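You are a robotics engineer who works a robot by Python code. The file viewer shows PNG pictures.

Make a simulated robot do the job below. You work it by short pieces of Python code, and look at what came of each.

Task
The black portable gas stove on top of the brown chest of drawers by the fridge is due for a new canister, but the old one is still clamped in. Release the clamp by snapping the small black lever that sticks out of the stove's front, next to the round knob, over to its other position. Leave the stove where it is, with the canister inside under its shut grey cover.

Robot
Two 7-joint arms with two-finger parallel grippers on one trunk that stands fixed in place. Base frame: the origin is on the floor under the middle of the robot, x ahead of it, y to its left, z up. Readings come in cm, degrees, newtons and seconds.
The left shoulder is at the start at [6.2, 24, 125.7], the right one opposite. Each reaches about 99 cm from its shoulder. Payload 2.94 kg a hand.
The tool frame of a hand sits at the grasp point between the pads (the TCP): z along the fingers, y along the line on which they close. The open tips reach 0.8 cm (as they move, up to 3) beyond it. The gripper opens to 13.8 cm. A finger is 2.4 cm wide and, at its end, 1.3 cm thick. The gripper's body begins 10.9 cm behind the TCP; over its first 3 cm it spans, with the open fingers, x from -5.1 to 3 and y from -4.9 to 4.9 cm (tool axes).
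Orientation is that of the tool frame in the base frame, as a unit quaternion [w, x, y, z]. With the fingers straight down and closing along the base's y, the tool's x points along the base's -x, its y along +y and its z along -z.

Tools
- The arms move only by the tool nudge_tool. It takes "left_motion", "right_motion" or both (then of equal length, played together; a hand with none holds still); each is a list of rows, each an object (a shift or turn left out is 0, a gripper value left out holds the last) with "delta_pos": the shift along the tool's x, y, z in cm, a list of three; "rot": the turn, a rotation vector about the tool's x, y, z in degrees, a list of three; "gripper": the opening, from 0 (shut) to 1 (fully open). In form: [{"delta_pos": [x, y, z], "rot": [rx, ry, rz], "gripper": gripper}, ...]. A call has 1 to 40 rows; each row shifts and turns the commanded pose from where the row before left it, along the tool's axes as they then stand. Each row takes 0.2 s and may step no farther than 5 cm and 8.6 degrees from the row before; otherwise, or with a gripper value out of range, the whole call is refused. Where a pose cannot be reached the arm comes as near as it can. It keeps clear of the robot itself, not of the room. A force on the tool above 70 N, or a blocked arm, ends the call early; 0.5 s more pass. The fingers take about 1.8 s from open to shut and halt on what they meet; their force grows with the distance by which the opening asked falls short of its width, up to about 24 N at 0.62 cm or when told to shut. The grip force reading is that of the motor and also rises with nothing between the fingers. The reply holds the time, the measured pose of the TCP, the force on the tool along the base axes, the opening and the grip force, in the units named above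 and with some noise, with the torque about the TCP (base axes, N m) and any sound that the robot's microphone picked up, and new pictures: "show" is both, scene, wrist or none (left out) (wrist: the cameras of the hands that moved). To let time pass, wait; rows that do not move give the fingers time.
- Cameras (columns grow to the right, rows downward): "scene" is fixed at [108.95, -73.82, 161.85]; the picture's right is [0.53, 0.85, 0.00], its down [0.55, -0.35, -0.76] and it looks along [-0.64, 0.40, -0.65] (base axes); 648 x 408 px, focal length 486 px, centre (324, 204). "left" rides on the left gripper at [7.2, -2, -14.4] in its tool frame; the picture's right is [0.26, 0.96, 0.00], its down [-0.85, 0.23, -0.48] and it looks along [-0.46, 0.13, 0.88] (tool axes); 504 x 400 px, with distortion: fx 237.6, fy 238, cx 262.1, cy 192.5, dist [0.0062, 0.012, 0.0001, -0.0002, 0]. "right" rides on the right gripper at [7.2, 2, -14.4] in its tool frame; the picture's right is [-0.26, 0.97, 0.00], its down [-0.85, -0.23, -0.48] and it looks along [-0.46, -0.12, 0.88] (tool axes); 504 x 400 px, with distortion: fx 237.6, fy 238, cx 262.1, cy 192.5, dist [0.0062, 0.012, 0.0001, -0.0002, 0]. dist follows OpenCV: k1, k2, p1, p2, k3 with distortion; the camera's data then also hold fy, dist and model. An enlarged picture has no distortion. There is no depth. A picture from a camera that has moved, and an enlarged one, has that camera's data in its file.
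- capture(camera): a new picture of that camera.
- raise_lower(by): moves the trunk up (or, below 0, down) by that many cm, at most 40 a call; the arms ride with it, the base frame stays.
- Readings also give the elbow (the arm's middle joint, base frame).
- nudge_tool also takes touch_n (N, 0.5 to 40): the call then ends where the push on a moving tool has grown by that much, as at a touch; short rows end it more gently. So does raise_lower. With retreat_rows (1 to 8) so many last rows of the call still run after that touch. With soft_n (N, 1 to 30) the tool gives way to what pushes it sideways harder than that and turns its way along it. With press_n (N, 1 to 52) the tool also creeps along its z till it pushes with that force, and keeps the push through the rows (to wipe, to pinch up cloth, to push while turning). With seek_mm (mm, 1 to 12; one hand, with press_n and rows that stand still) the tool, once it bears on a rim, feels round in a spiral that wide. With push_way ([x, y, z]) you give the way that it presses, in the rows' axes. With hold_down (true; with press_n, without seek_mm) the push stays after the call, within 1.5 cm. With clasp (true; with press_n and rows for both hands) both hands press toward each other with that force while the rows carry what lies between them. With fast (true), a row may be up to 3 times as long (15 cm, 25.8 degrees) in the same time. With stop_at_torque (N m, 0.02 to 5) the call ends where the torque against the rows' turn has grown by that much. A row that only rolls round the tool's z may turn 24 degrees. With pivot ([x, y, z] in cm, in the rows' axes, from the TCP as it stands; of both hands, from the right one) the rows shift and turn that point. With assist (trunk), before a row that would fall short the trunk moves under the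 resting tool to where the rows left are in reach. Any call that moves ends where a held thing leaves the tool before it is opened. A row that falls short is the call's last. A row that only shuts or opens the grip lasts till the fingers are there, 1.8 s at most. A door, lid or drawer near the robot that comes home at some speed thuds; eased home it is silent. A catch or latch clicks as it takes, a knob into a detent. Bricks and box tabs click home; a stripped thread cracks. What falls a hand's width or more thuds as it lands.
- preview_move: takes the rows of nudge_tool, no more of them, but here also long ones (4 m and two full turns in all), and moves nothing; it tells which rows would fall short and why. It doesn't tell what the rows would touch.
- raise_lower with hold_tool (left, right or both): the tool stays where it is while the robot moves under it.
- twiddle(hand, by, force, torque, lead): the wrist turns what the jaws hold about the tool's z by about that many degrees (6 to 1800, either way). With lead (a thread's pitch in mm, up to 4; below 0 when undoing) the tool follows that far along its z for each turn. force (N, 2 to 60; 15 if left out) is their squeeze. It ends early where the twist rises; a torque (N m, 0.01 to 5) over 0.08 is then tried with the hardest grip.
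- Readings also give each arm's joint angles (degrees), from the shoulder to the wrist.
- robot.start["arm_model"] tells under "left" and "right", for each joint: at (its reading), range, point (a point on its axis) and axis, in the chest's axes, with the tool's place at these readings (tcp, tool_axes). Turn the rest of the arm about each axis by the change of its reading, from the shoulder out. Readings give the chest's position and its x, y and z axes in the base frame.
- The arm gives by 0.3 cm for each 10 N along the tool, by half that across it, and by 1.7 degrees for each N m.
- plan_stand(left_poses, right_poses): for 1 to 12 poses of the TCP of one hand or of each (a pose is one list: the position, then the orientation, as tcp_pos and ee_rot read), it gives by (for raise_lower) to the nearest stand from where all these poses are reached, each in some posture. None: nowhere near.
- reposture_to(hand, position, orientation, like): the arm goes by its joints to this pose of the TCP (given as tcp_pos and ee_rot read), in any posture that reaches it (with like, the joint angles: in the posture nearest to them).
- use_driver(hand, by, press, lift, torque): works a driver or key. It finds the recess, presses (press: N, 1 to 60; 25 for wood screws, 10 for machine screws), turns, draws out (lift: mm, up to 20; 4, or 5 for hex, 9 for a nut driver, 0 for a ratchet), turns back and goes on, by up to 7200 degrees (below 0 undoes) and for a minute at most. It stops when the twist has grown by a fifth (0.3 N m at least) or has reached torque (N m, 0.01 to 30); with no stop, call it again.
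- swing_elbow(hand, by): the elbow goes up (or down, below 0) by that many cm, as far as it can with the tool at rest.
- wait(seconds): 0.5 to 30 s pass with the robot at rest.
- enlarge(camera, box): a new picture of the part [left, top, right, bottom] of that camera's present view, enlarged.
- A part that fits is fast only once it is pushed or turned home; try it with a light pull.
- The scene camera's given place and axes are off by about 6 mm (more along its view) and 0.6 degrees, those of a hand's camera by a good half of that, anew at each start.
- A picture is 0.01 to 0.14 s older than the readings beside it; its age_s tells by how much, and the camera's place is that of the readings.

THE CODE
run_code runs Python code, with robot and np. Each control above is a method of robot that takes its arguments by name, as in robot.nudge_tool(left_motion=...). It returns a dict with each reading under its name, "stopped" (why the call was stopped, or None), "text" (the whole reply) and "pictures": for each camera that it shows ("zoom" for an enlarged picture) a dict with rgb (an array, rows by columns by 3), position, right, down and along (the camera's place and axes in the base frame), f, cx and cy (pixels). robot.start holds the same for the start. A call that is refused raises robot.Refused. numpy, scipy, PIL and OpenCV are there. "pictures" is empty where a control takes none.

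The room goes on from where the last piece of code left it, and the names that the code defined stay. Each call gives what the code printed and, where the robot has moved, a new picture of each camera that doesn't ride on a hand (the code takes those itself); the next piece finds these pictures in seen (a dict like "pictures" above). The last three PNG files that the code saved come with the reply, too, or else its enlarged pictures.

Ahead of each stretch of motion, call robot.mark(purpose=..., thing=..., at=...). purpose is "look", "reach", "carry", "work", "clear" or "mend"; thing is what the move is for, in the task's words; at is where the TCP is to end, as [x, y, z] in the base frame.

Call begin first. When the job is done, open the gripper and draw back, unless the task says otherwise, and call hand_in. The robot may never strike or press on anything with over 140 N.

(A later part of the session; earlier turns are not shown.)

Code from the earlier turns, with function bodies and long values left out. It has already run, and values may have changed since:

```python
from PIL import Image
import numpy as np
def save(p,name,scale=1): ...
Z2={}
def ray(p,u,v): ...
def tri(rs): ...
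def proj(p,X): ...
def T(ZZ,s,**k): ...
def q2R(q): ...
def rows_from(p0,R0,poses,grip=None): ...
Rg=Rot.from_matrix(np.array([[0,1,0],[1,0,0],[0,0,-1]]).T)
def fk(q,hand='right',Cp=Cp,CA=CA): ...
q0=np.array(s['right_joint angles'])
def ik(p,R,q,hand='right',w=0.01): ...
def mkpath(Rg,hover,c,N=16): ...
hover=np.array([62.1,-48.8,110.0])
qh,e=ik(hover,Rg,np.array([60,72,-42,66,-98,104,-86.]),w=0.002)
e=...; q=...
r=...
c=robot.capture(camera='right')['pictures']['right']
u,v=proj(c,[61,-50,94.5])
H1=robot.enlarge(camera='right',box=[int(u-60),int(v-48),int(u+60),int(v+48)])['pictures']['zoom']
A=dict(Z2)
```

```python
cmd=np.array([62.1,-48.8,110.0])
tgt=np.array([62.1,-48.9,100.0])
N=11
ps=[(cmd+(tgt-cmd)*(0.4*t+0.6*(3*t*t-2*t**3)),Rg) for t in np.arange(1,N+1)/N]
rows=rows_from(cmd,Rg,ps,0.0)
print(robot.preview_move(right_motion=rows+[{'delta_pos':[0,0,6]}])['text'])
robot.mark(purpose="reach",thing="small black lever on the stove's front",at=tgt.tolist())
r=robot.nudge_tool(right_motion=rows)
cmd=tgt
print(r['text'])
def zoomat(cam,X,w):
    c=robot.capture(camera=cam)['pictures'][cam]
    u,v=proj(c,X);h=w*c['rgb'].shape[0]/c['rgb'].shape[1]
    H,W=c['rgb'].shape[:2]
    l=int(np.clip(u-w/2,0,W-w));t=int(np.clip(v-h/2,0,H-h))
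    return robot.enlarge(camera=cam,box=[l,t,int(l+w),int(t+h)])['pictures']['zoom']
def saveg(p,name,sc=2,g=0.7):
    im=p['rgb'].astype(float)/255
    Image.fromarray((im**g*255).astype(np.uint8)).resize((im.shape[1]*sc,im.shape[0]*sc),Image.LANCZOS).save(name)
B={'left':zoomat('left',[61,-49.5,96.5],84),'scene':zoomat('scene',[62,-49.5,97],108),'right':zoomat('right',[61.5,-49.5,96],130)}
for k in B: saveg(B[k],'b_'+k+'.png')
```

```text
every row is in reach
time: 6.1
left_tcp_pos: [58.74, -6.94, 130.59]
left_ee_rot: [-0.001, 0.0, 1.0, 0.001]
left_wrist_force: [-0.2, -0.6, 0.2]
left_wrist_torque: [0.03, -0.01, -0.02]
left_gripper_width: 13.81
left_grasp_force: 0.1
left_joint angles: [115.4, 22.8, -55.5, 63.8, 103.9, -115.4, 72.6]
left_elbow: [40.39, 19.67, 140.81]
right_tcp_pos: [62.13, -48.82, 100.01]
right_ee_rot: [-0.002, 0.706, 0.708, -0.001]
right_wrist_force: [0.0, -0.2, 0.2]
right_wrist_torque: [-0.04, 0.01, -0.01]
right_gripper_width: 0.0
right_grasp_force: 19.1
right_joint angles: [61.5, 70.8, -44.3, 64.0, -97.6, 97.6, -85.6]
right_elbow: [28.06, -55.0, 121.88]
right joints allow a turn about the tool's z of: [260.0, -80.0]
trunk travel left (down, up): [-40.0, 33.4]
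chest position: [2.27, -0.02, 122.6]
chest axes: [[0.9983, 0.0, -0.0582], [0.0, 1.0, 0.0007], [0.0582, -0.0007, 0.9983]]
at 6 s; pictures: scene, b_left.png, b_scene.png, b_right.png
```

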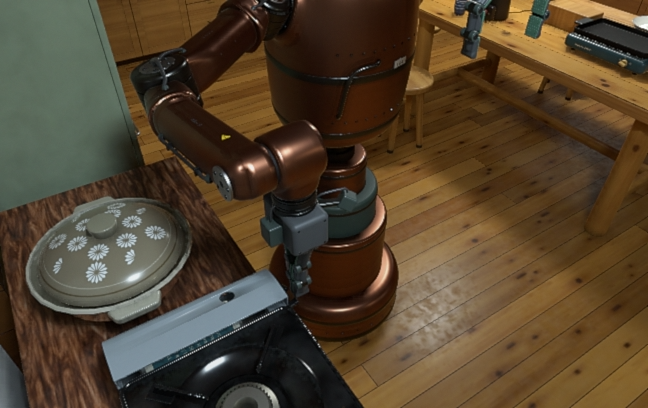

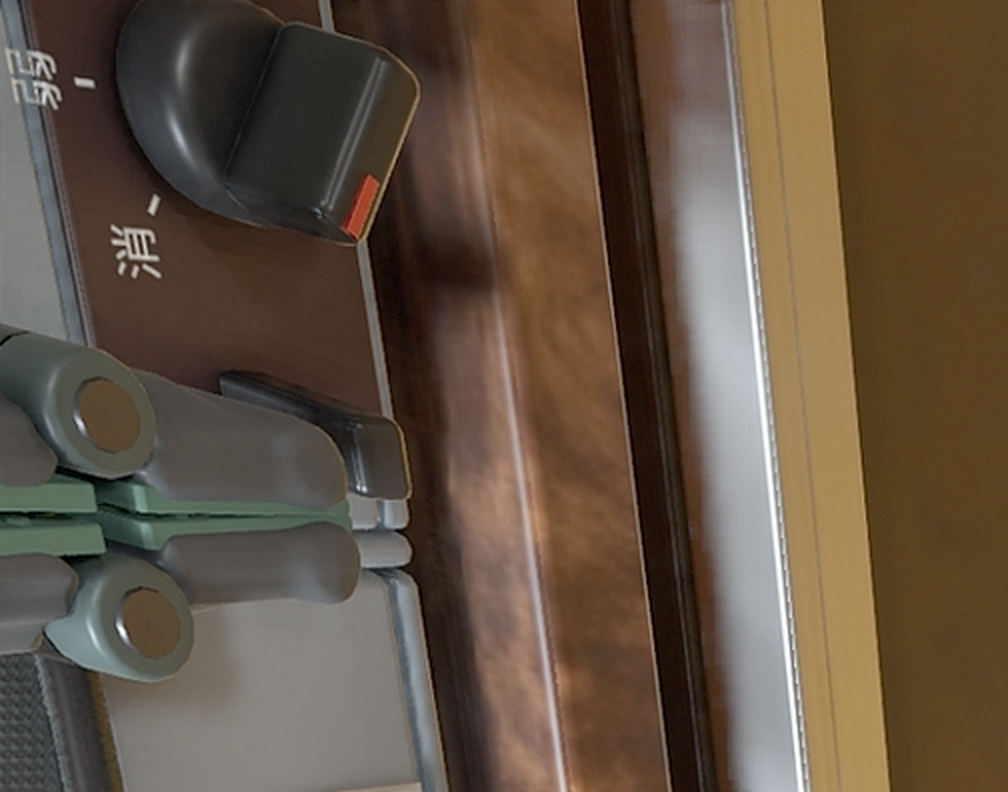

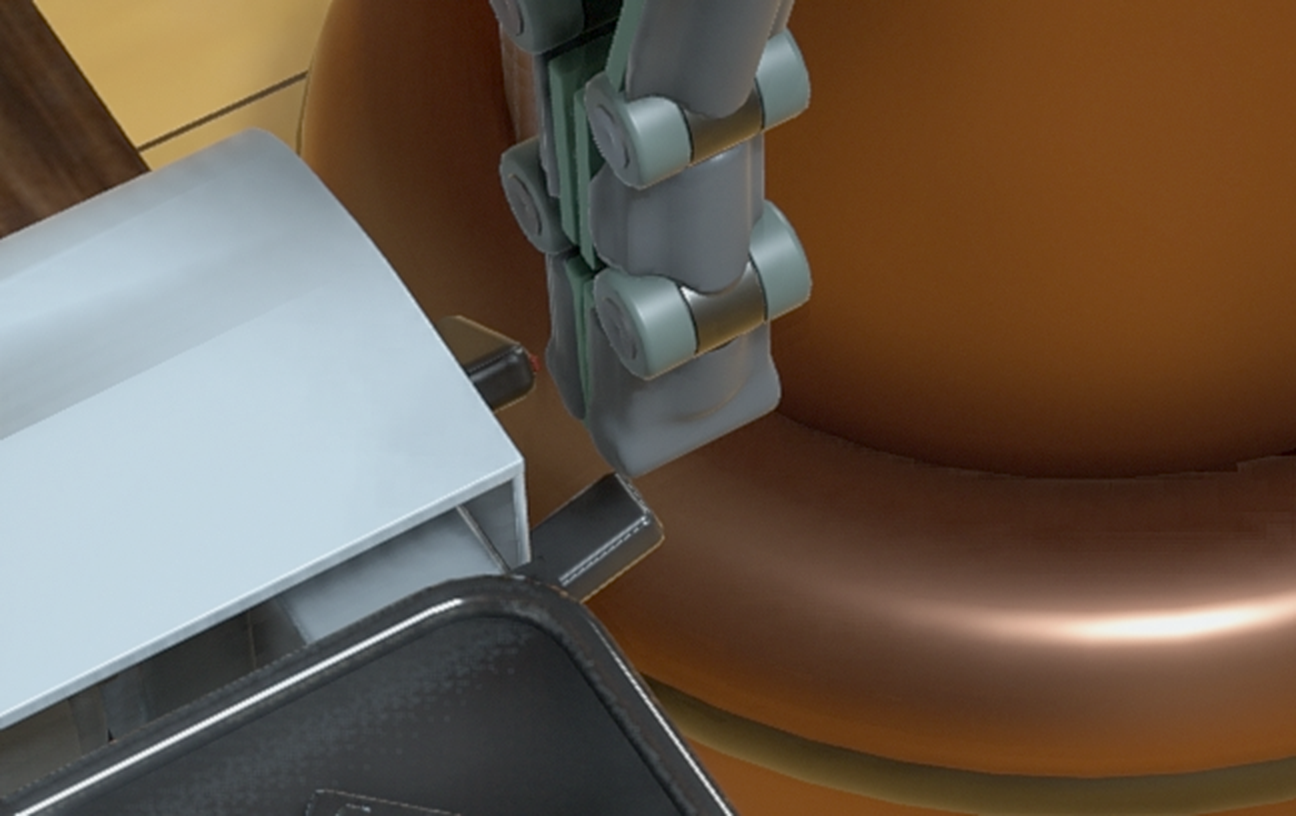

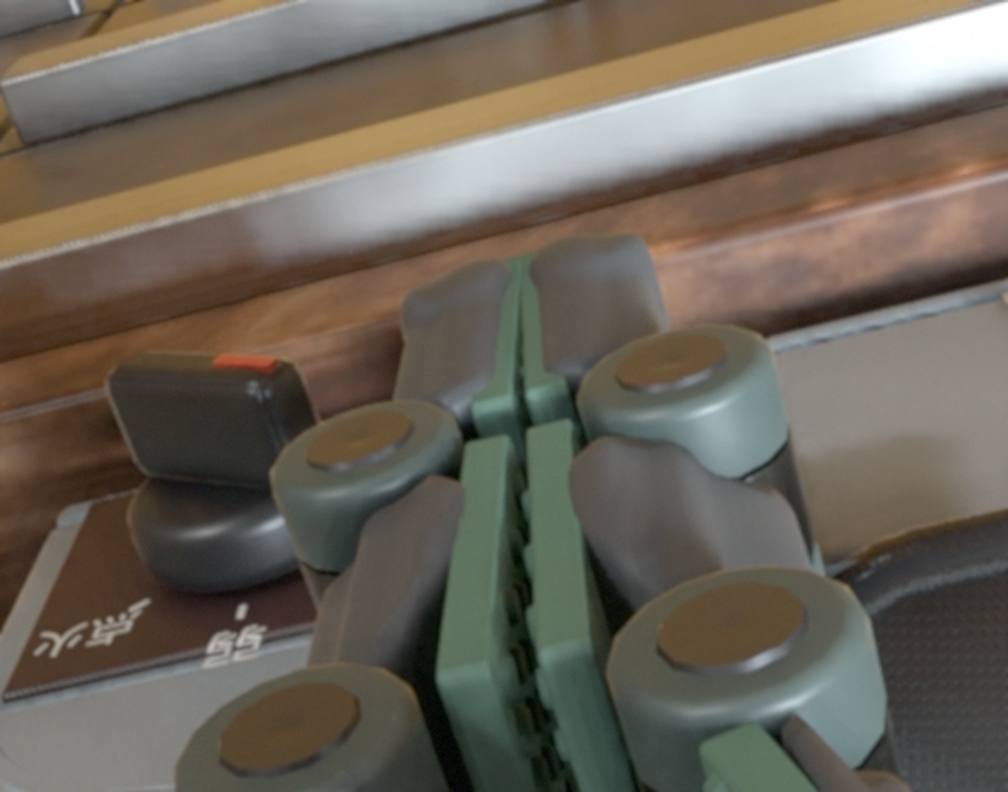

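```python
print('tip front mid',T(B,2,left=(351,515),right=(520,257)))
print('tip front +x',T(B,2,left=(350,598),right=(640,238),scene=(780,402)))
print('knuckle cap -x',T(B,2,left=(108,414),right=(358,438)))
print('knuckle cap +x',T(B,2,left=(150,622),right=(672,360)))
o,d=ray(B['scene'],630/2,476/2);print('tip back +x', o+d*(63.2-o[0])/d[0])
o,d=ray(B['scene'],780/2,402/2);print('tip front +x', o+d*(63.2-o[0])/d[0])
o,d=ray(B['scene'],648/2,516/2);print('lever tip +x', o+d*(62.45-o[0])/d[0])
```

```text
tip front mid (array([ 62.35, -47.29,  97.74]), [0.09, 0.09])
tip front +x (array([ 63.41, -47.79,  97.41]), [0.28, 0.2, 0.4])
knuckle cap -x (array([ 61.09, -47.1 , 101.48]), [0.04, 0.04])
knuckle cap +x (array([ 63.62, -47.07, 101.49]), [0.06, 0.06])
tip back +x [ 63.2  -50.51  97.55]
tip front +x [ 63.2  -48.1   97.57]
lever tip +x [ 62.45 -49.88  95.43]
at 6 s; pictures: none, as the robot has not moved
```

```python
zs=[99.55,99.05,98.55,98.1,97.7,97.4,97.1,96.8,96.5,96.25,96.0,95.8]
ps=[]
for i,z in enumerate(zs):
    f=min(1,(i+1)/4)
    ps.append((np.array([62.1-0.15*f,-48.9-0.2*f,z]),Rg))
robot.mark(purpose="work",thing="small black lever on the stove's front",at=ps[-1][0].tolist())
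r=robot.nudge_tool(right_motion=rows_from(cmd,Rg,ps),touch_n=12)
print(r['text'])
C={'left':zoomat('left',[61,-49.5,96.5],84),'scene':zoomat('scene',[62,-49.5,97],108),'right':zoomat('right',[61.5,-49.5,94],130)}
for k in C: saveg(C[k],'c_'+k+'.png')
```

```text
time: 9.4
left_tcp_pos: [58.69, -6.88, 130.62]
left_ee_rot: [-0.001, 0.0, 1.0, 0.0]
left_wrist_force: [-0.9, -0.1, 0.0]
left_wrist_torque: [0.0, -0.01, 0.04]
left_gripper_width: 13.81
left_grasp_force: 0.0
left_joint angles: [115.4, 22.8, -55.5, 63.7, 103.9, -115.5, 72.6]
left_elbow: [40.39, 19.67, 140.81]
right_tcp_pos: [61.89, -49.13, 96.52]
right_ee_rot: [-0.002, 0.706, 0.708, -0.001]
right_wrist_force: [0.1, 1.3, 2.0]
right_wrist_torque: [-0.02, -0.02, -0.01]
right_gripper_width: 0.0
right_grasp_force: 17.7
right_joint angles: [58.7, 70.1, -44.9, 63.9, -97.9, 94.3, -86.0]
right_elbow: [27.49, -54.9, 120.34]
right joints allow a turn about the tool's z of: [260.0, -80.0]
trunk travel left (down, up): [-39.7, 33.7]
chest position: [2.23, 0.02, 122.59]
chest axes: [[0.9983, 0.0001, -0.0579], [-0.0001, 1.0, 0.0003], [0.0579, -0.0003, 0.9983]]
stopped in row 12 (right hand): the force on the tool changed by as much as was asked; the commanded pose now lies on the row's line, as far along as the tool got
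at 10 s; pictures: scene, c_left.png, c_scene.png, c_right.png
```

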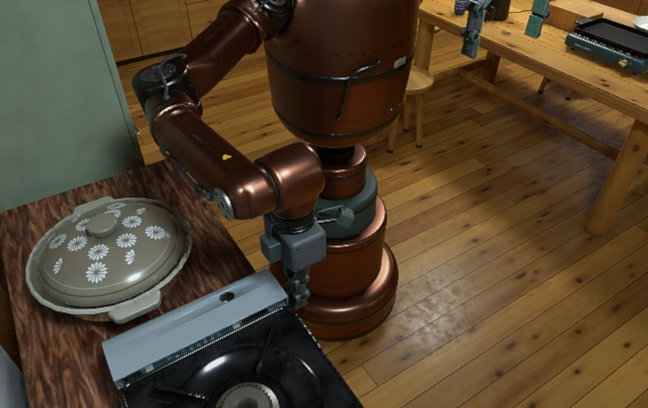

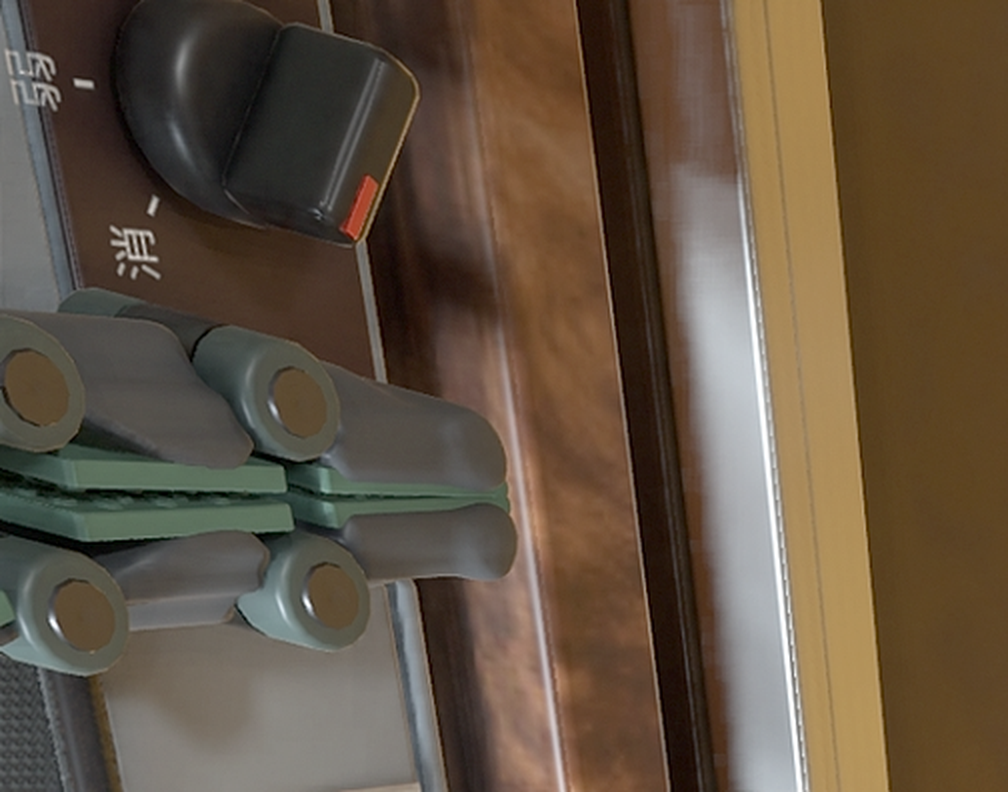

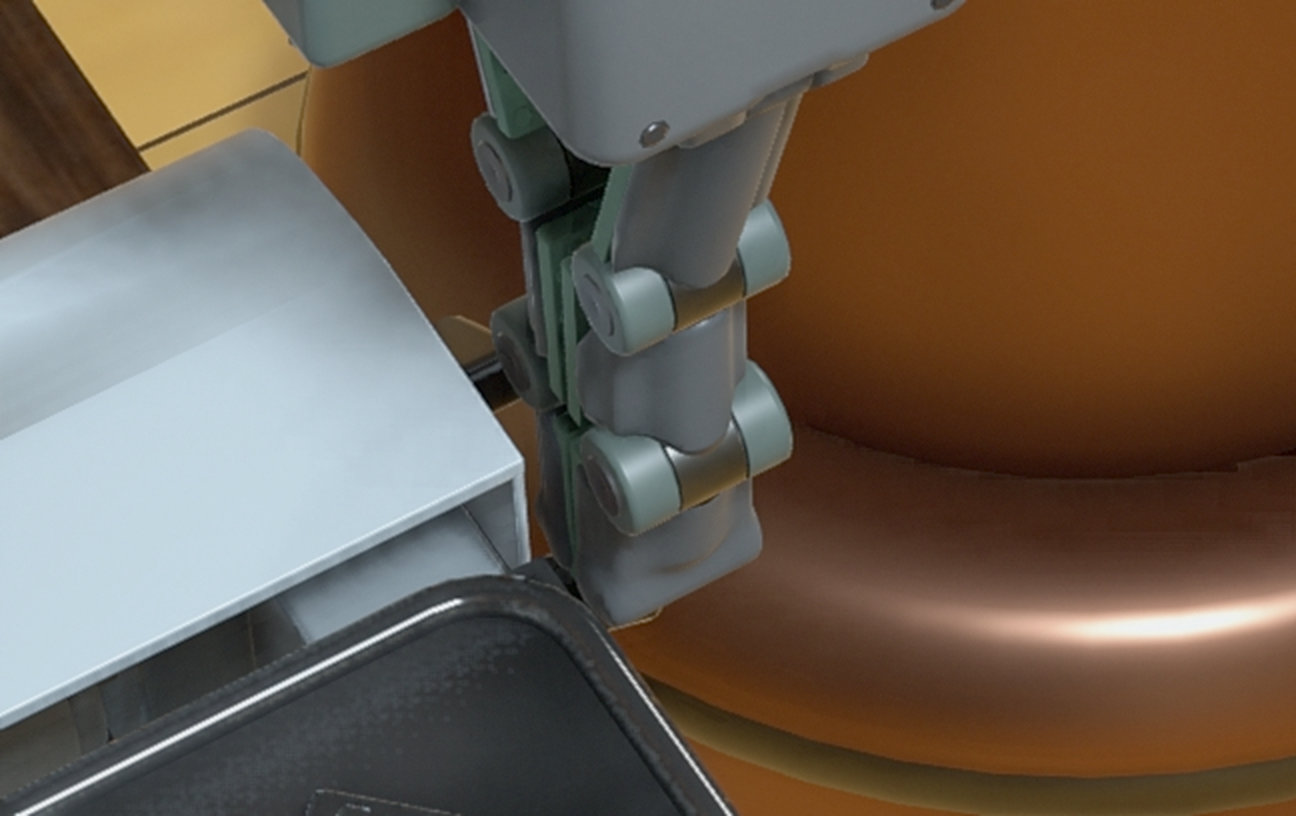

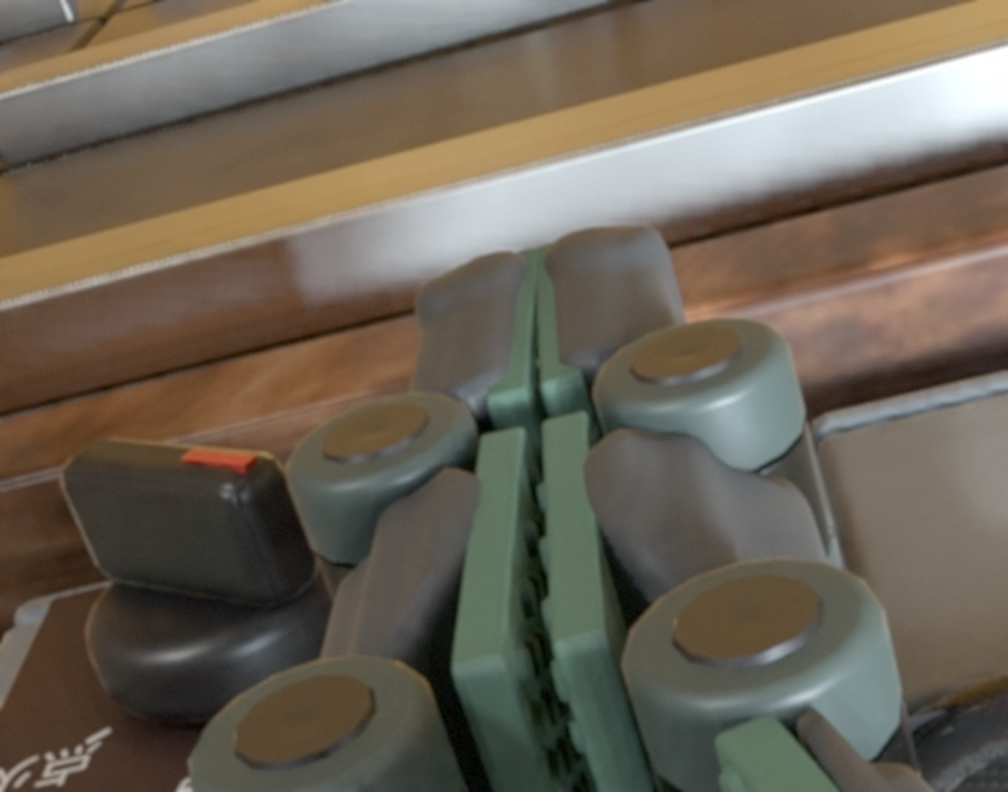

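```python
D=robot.enlarge(camera='scene',box=[280,294,312,322])['pictures']['zoom'];saveg(D,'d.png',2,0.6)
for nm,p,uv in [('before',B['scene'],(663,537)),('now',C['scene'],(662,610))]:
    o,d=ray(p,uv[0]/2,uv[1]/2);print(nm,o+d*(62.45-o[0])/d[0])
```

```text
before [ 62.45 -49.66  94.81]
now [ 62.45 -49.74  93.18]
at 10 s; pictures: d.png
```

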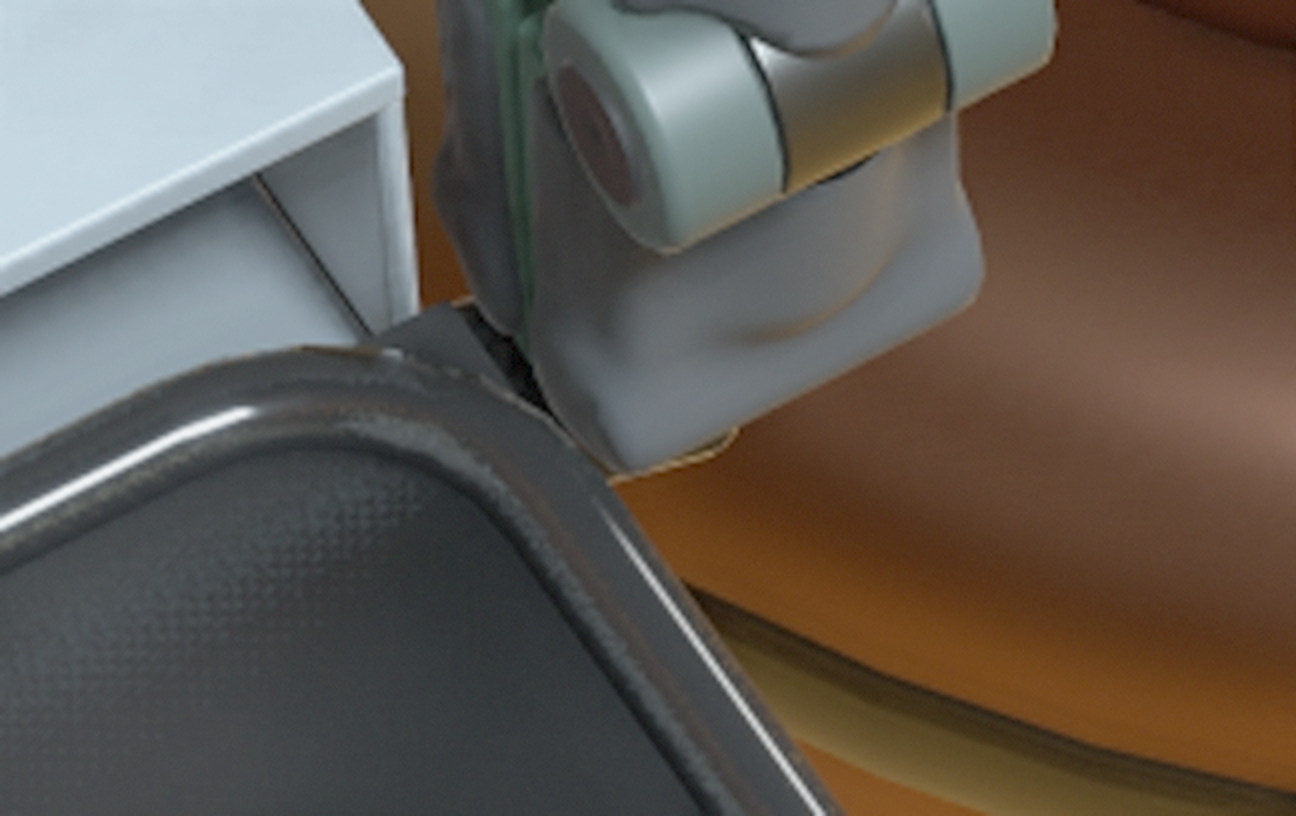

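```python
cmd=np.array([61.95,-49.1,96.5])
ps=[(cmd+np.array(d),Rg) for d in ([0,0.05,0.6],[0,0.15,1.7],[0,0.35,3.1],[0,0.6,4.5],[0,0.8,5.5])]
robot.mark(purpose="clear",thing="small black lever on the stove's front",at=ps[-1][0].tolist())
r=robot.nudge_tool(right_motion=rows_from(cmd,Rg,ps));cmd=ps[-1][0]
print(r['text'])
E={}
E['left']=robot.enlarge(camera='left',box=[0,0,80,80])['pictures']['zoom']
E['scene']=robot.enlarge(camera='scene',box=[276,284,308,312])['pictures']['zoom']
for k in E: saveg(E[k],'e_'+k+'.png')
```

```text
time: 11.9
left_tcp_pos: [58.73, -6.94, 130.59]
left_ee_rot: [-0.001, 0.0, 1.0, 0.001]
left_wrist_force: [0.3, 0.0, -0.1]
left_wrist_torque: [0.01, -0.03, -0.02]
left_gripper_width: 13.81
left_grasp_force: 0.1
left_joint angles: [115.4, 22.8, -55.5, 63.8, 103.9, -115.4, 72.6]
left_elbow: [40.39, 19.67, 140.81]
right_tcp_pos: [61.95, -48.29, 101.95]
right_ee_rot: [-0.001, 0.706, 0.708, 0.0]
right_wrist_force: [0.4, 0.8, -0.6]
right_wrist_torque: [0.02, -0.05, -0.02]
right_gripper_width: 0.0
right_grasp_force: 19.3
right_joint angles: [63.3, 71.3, -44.5, 64.5, -97.0, 99.4, -84.9]
right_elbow: [28.12, -54.77, 122.82]
right joints allow a turn about the tool's z of: [260.0, -80.0]
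trunk travel left (down, up): [-39.7, 33.7]
chest position: [2.27, -0.02, 122.6]
chest axes: [[0.9983, 0.0, -0.0582], [0.0, 1.0, 0.0006], [0.0582, -0.0006, 0.9983]]
at 12 s; pictures: scene, e_left.png, e_scene.png
```

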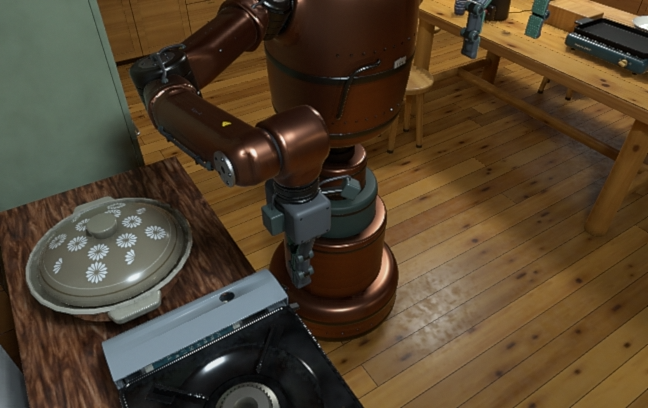

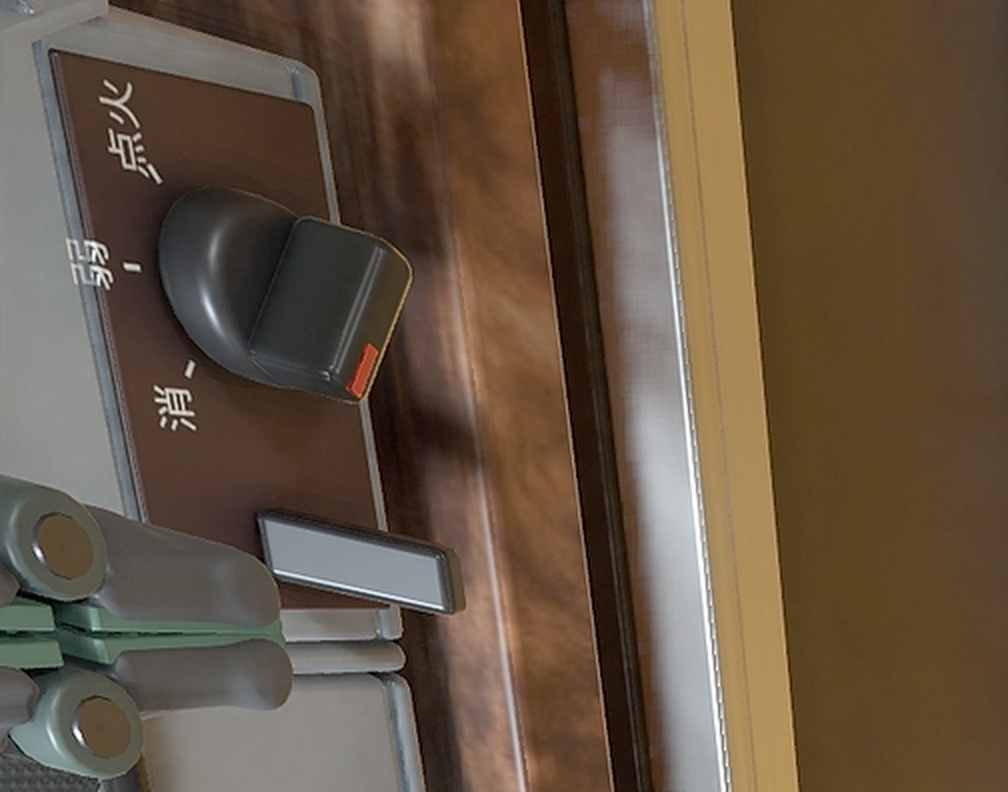

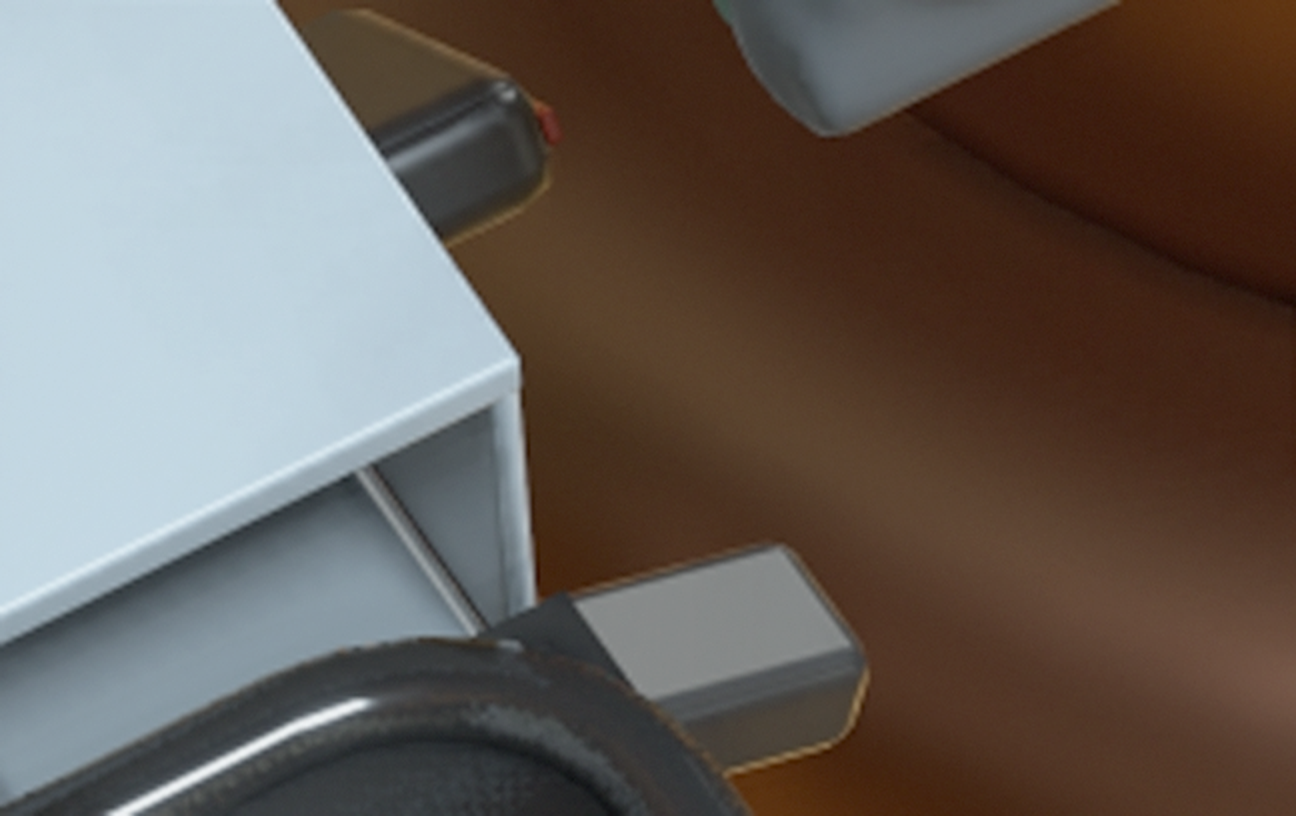

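```python
tgt=np.array([58.0,-41.0,112.0]);c=np.array([61.9,-47,108.5]);N=10
ps=[]
for t in np.arange(1,N+1)/N:
    u=0.5*t+0.5*(3*t*t-2*t**3)
    ps.append(((1-u)**2*cmd+2*u*(1-u)*c+u*u*tgt,Rg))
rows=rows_from(cmd,Rg,ps,1.0)
pv=robot.preview_move(right_motion=rows)['text'];print(pv)
if 'every row' in pv:
    robot.mark(purpose="clear",thing="small black lever on the stove's front",at=tgt.tolist())
    r=robot.nudge_tool(right_motion=rows);cmd=tgt
    print(r['text'])
F={'left':robot.enlarge(camera='left',box=[0,0,80,80])['pictures']['zoom'],'right':zoomat('right',[60,-50,94],100),'scene':robot.enlarge(camera='scene',box=[276,284,308,312])['pictures']['zoom']}
for k in F: saveg(F[k],'f_'+k+'.png')
def onx(p,uv,x=61.45):
    o,d=ray(p,uv[0]/2,uv[1]/2);return o+d*(x-o[0])/d[0]
a=onx(E['scene'],(575,600));b=onx(E['scene'],(782,548));print('now',np.degrees(np.arctan2(b[2]-a[2],b[1]-a[1])))
a=onx(Z2['scene'],(540,530));b=onx(Z2['scene'],(735,388));print('before',np.degrees(np.arctan2(b[2]-a[2],b[1]-a[1])))
```

```text
every row is in reach
time: 14.5
left_tcp_pos: [58.72, -6.93, 130.59]
left_ee_rot: [-0.001, 0.0, 1.0, 0.001]
left_wrist_force: [0.2, -0.2, 0.4]
left_wrist_torque: [-0.01, -0.02, -0.04]
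left_gripper_width: 13.81
left_grasp_force: 0.1
left_joint angles: [115.1, 22.9, -55.6, 64.1, 103.9, -115.2, 72.7]
left_elbow: [40.29, 20.07, 140.82]
right_tcp_pos: [58.01, -41.02, 112.08]
right_ee_rot: [0.0, 0.707, 0.708, 0.001]
right_wrist_force: [-0.7, 1.0, -0.1]
right_wrist_torque: [0.03, -0.01, -0.01]
right_gripper_width: 13.76
right_grasp_force: 0.1
right_joint angles: [73.4, 75.9, -48.8, 77.8, -88.5, 106.0, -71.1]
right_elbow: [27.57, -55.18, 128.05]
right joints allow a turn about the tool's z of: [240.0, -100.0]
trunk travel left (down, up): [-39.7, 33.7]
chest position: [1.98, -0.09, 122.94]
chest axes: [[0.9984, 0.0, -0.0567], [0.0, 1.0, 0.0006], [0.0567, -0.0006, 0.9984]]
now -18.201291943620113
before 17.682573764502898
at 14 s; pictures: scene, f_left.png, f_right.png, f_scene.png
```

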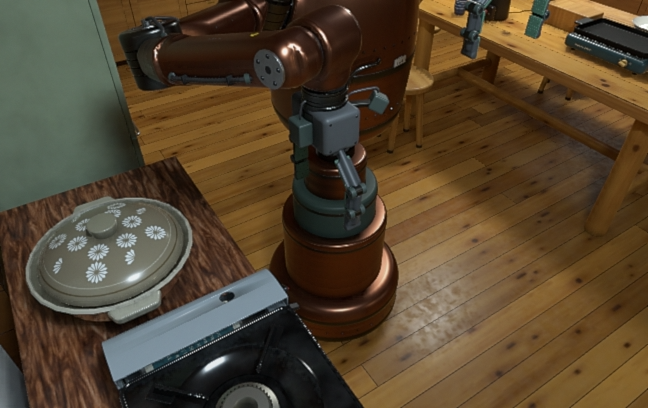

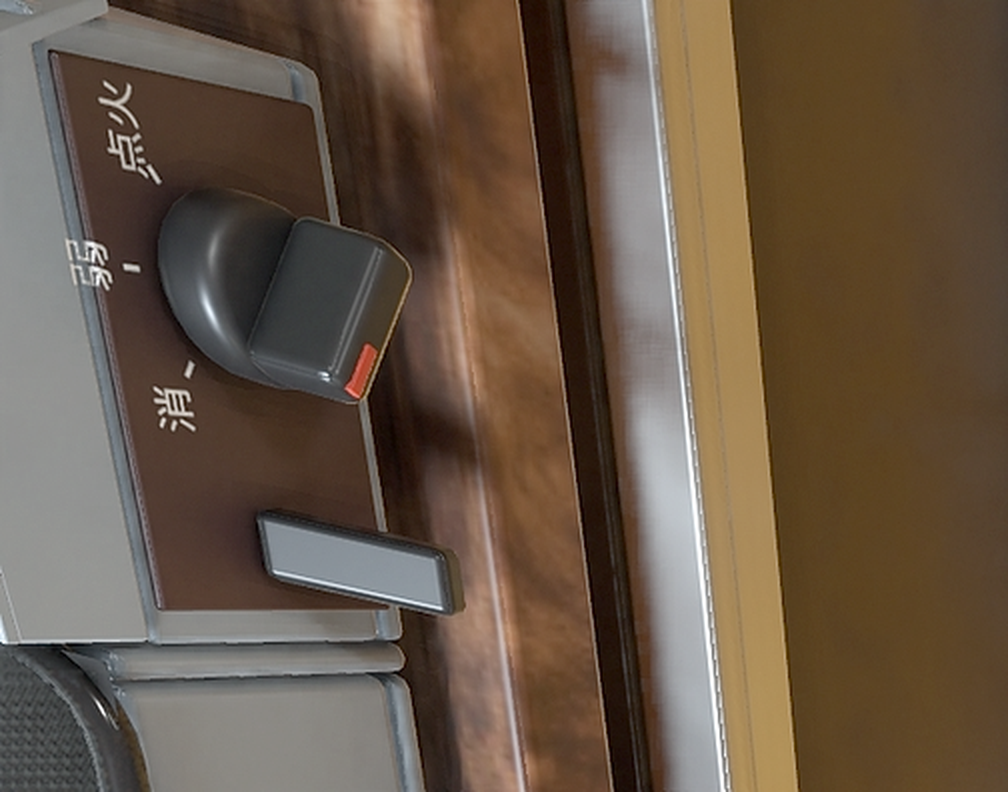

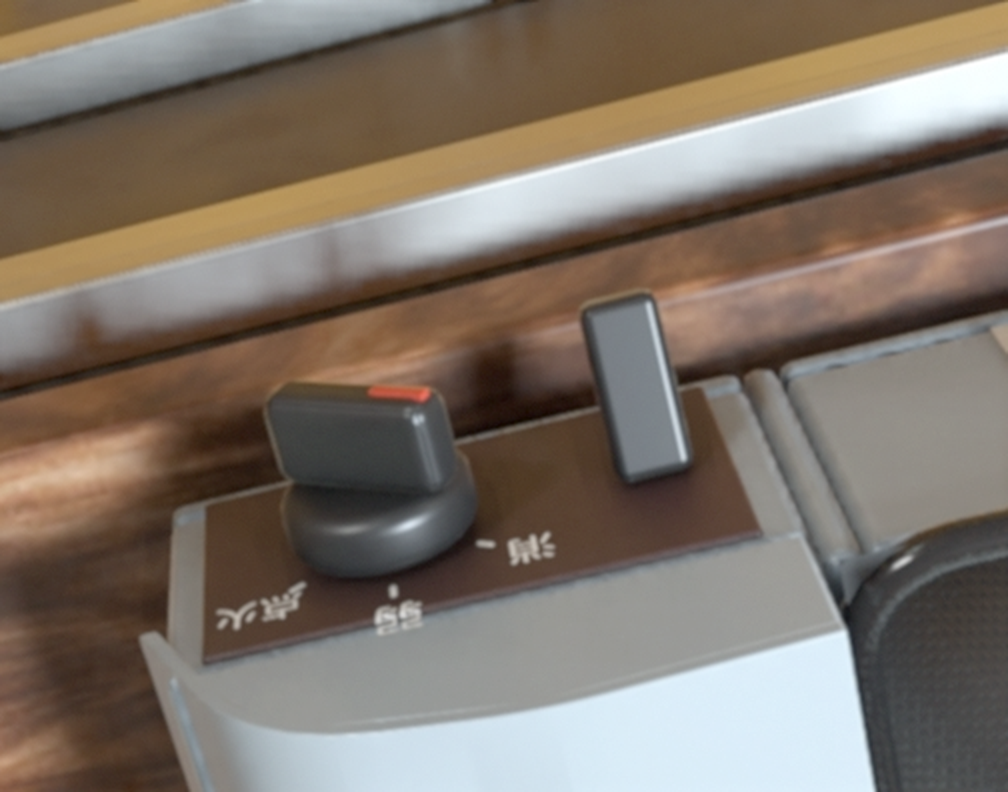

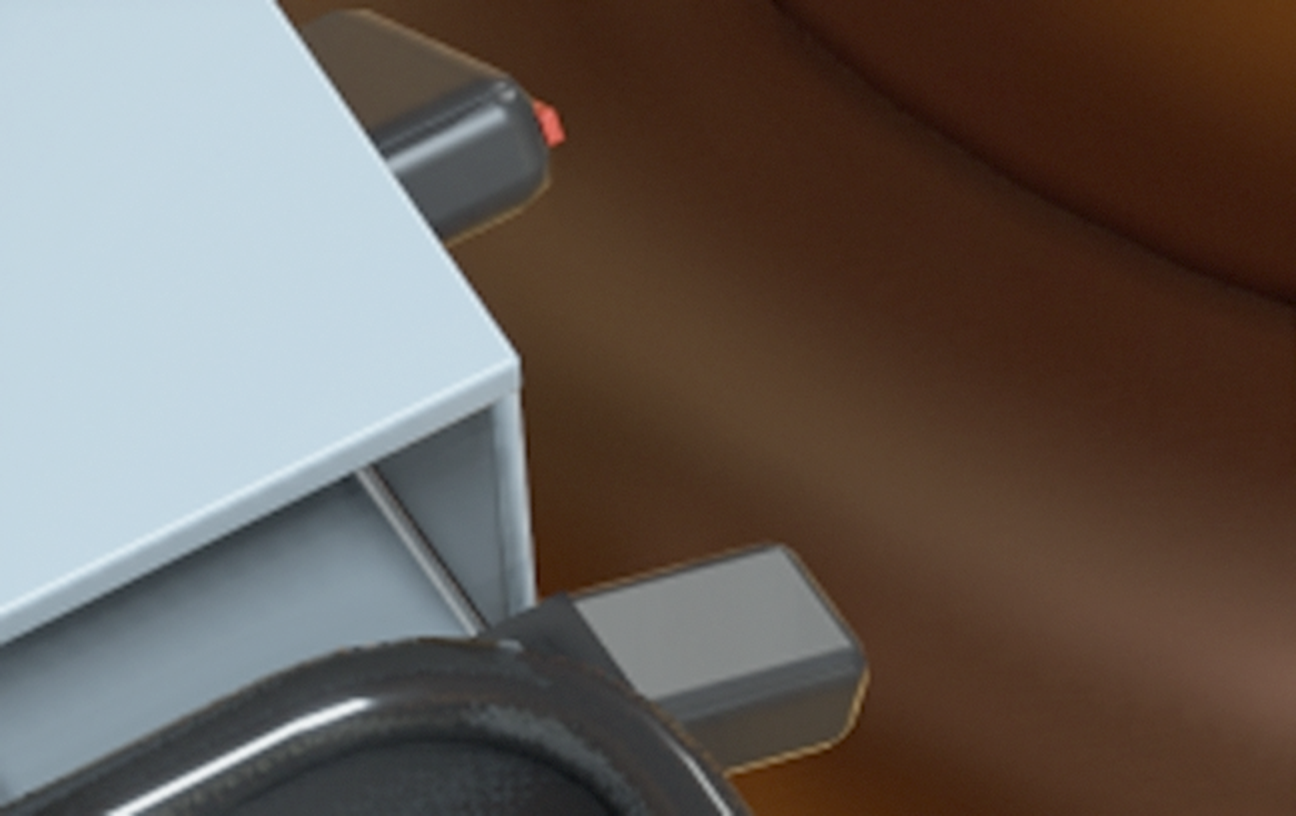

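Request:
hand_in()

```text
Handed in.
```

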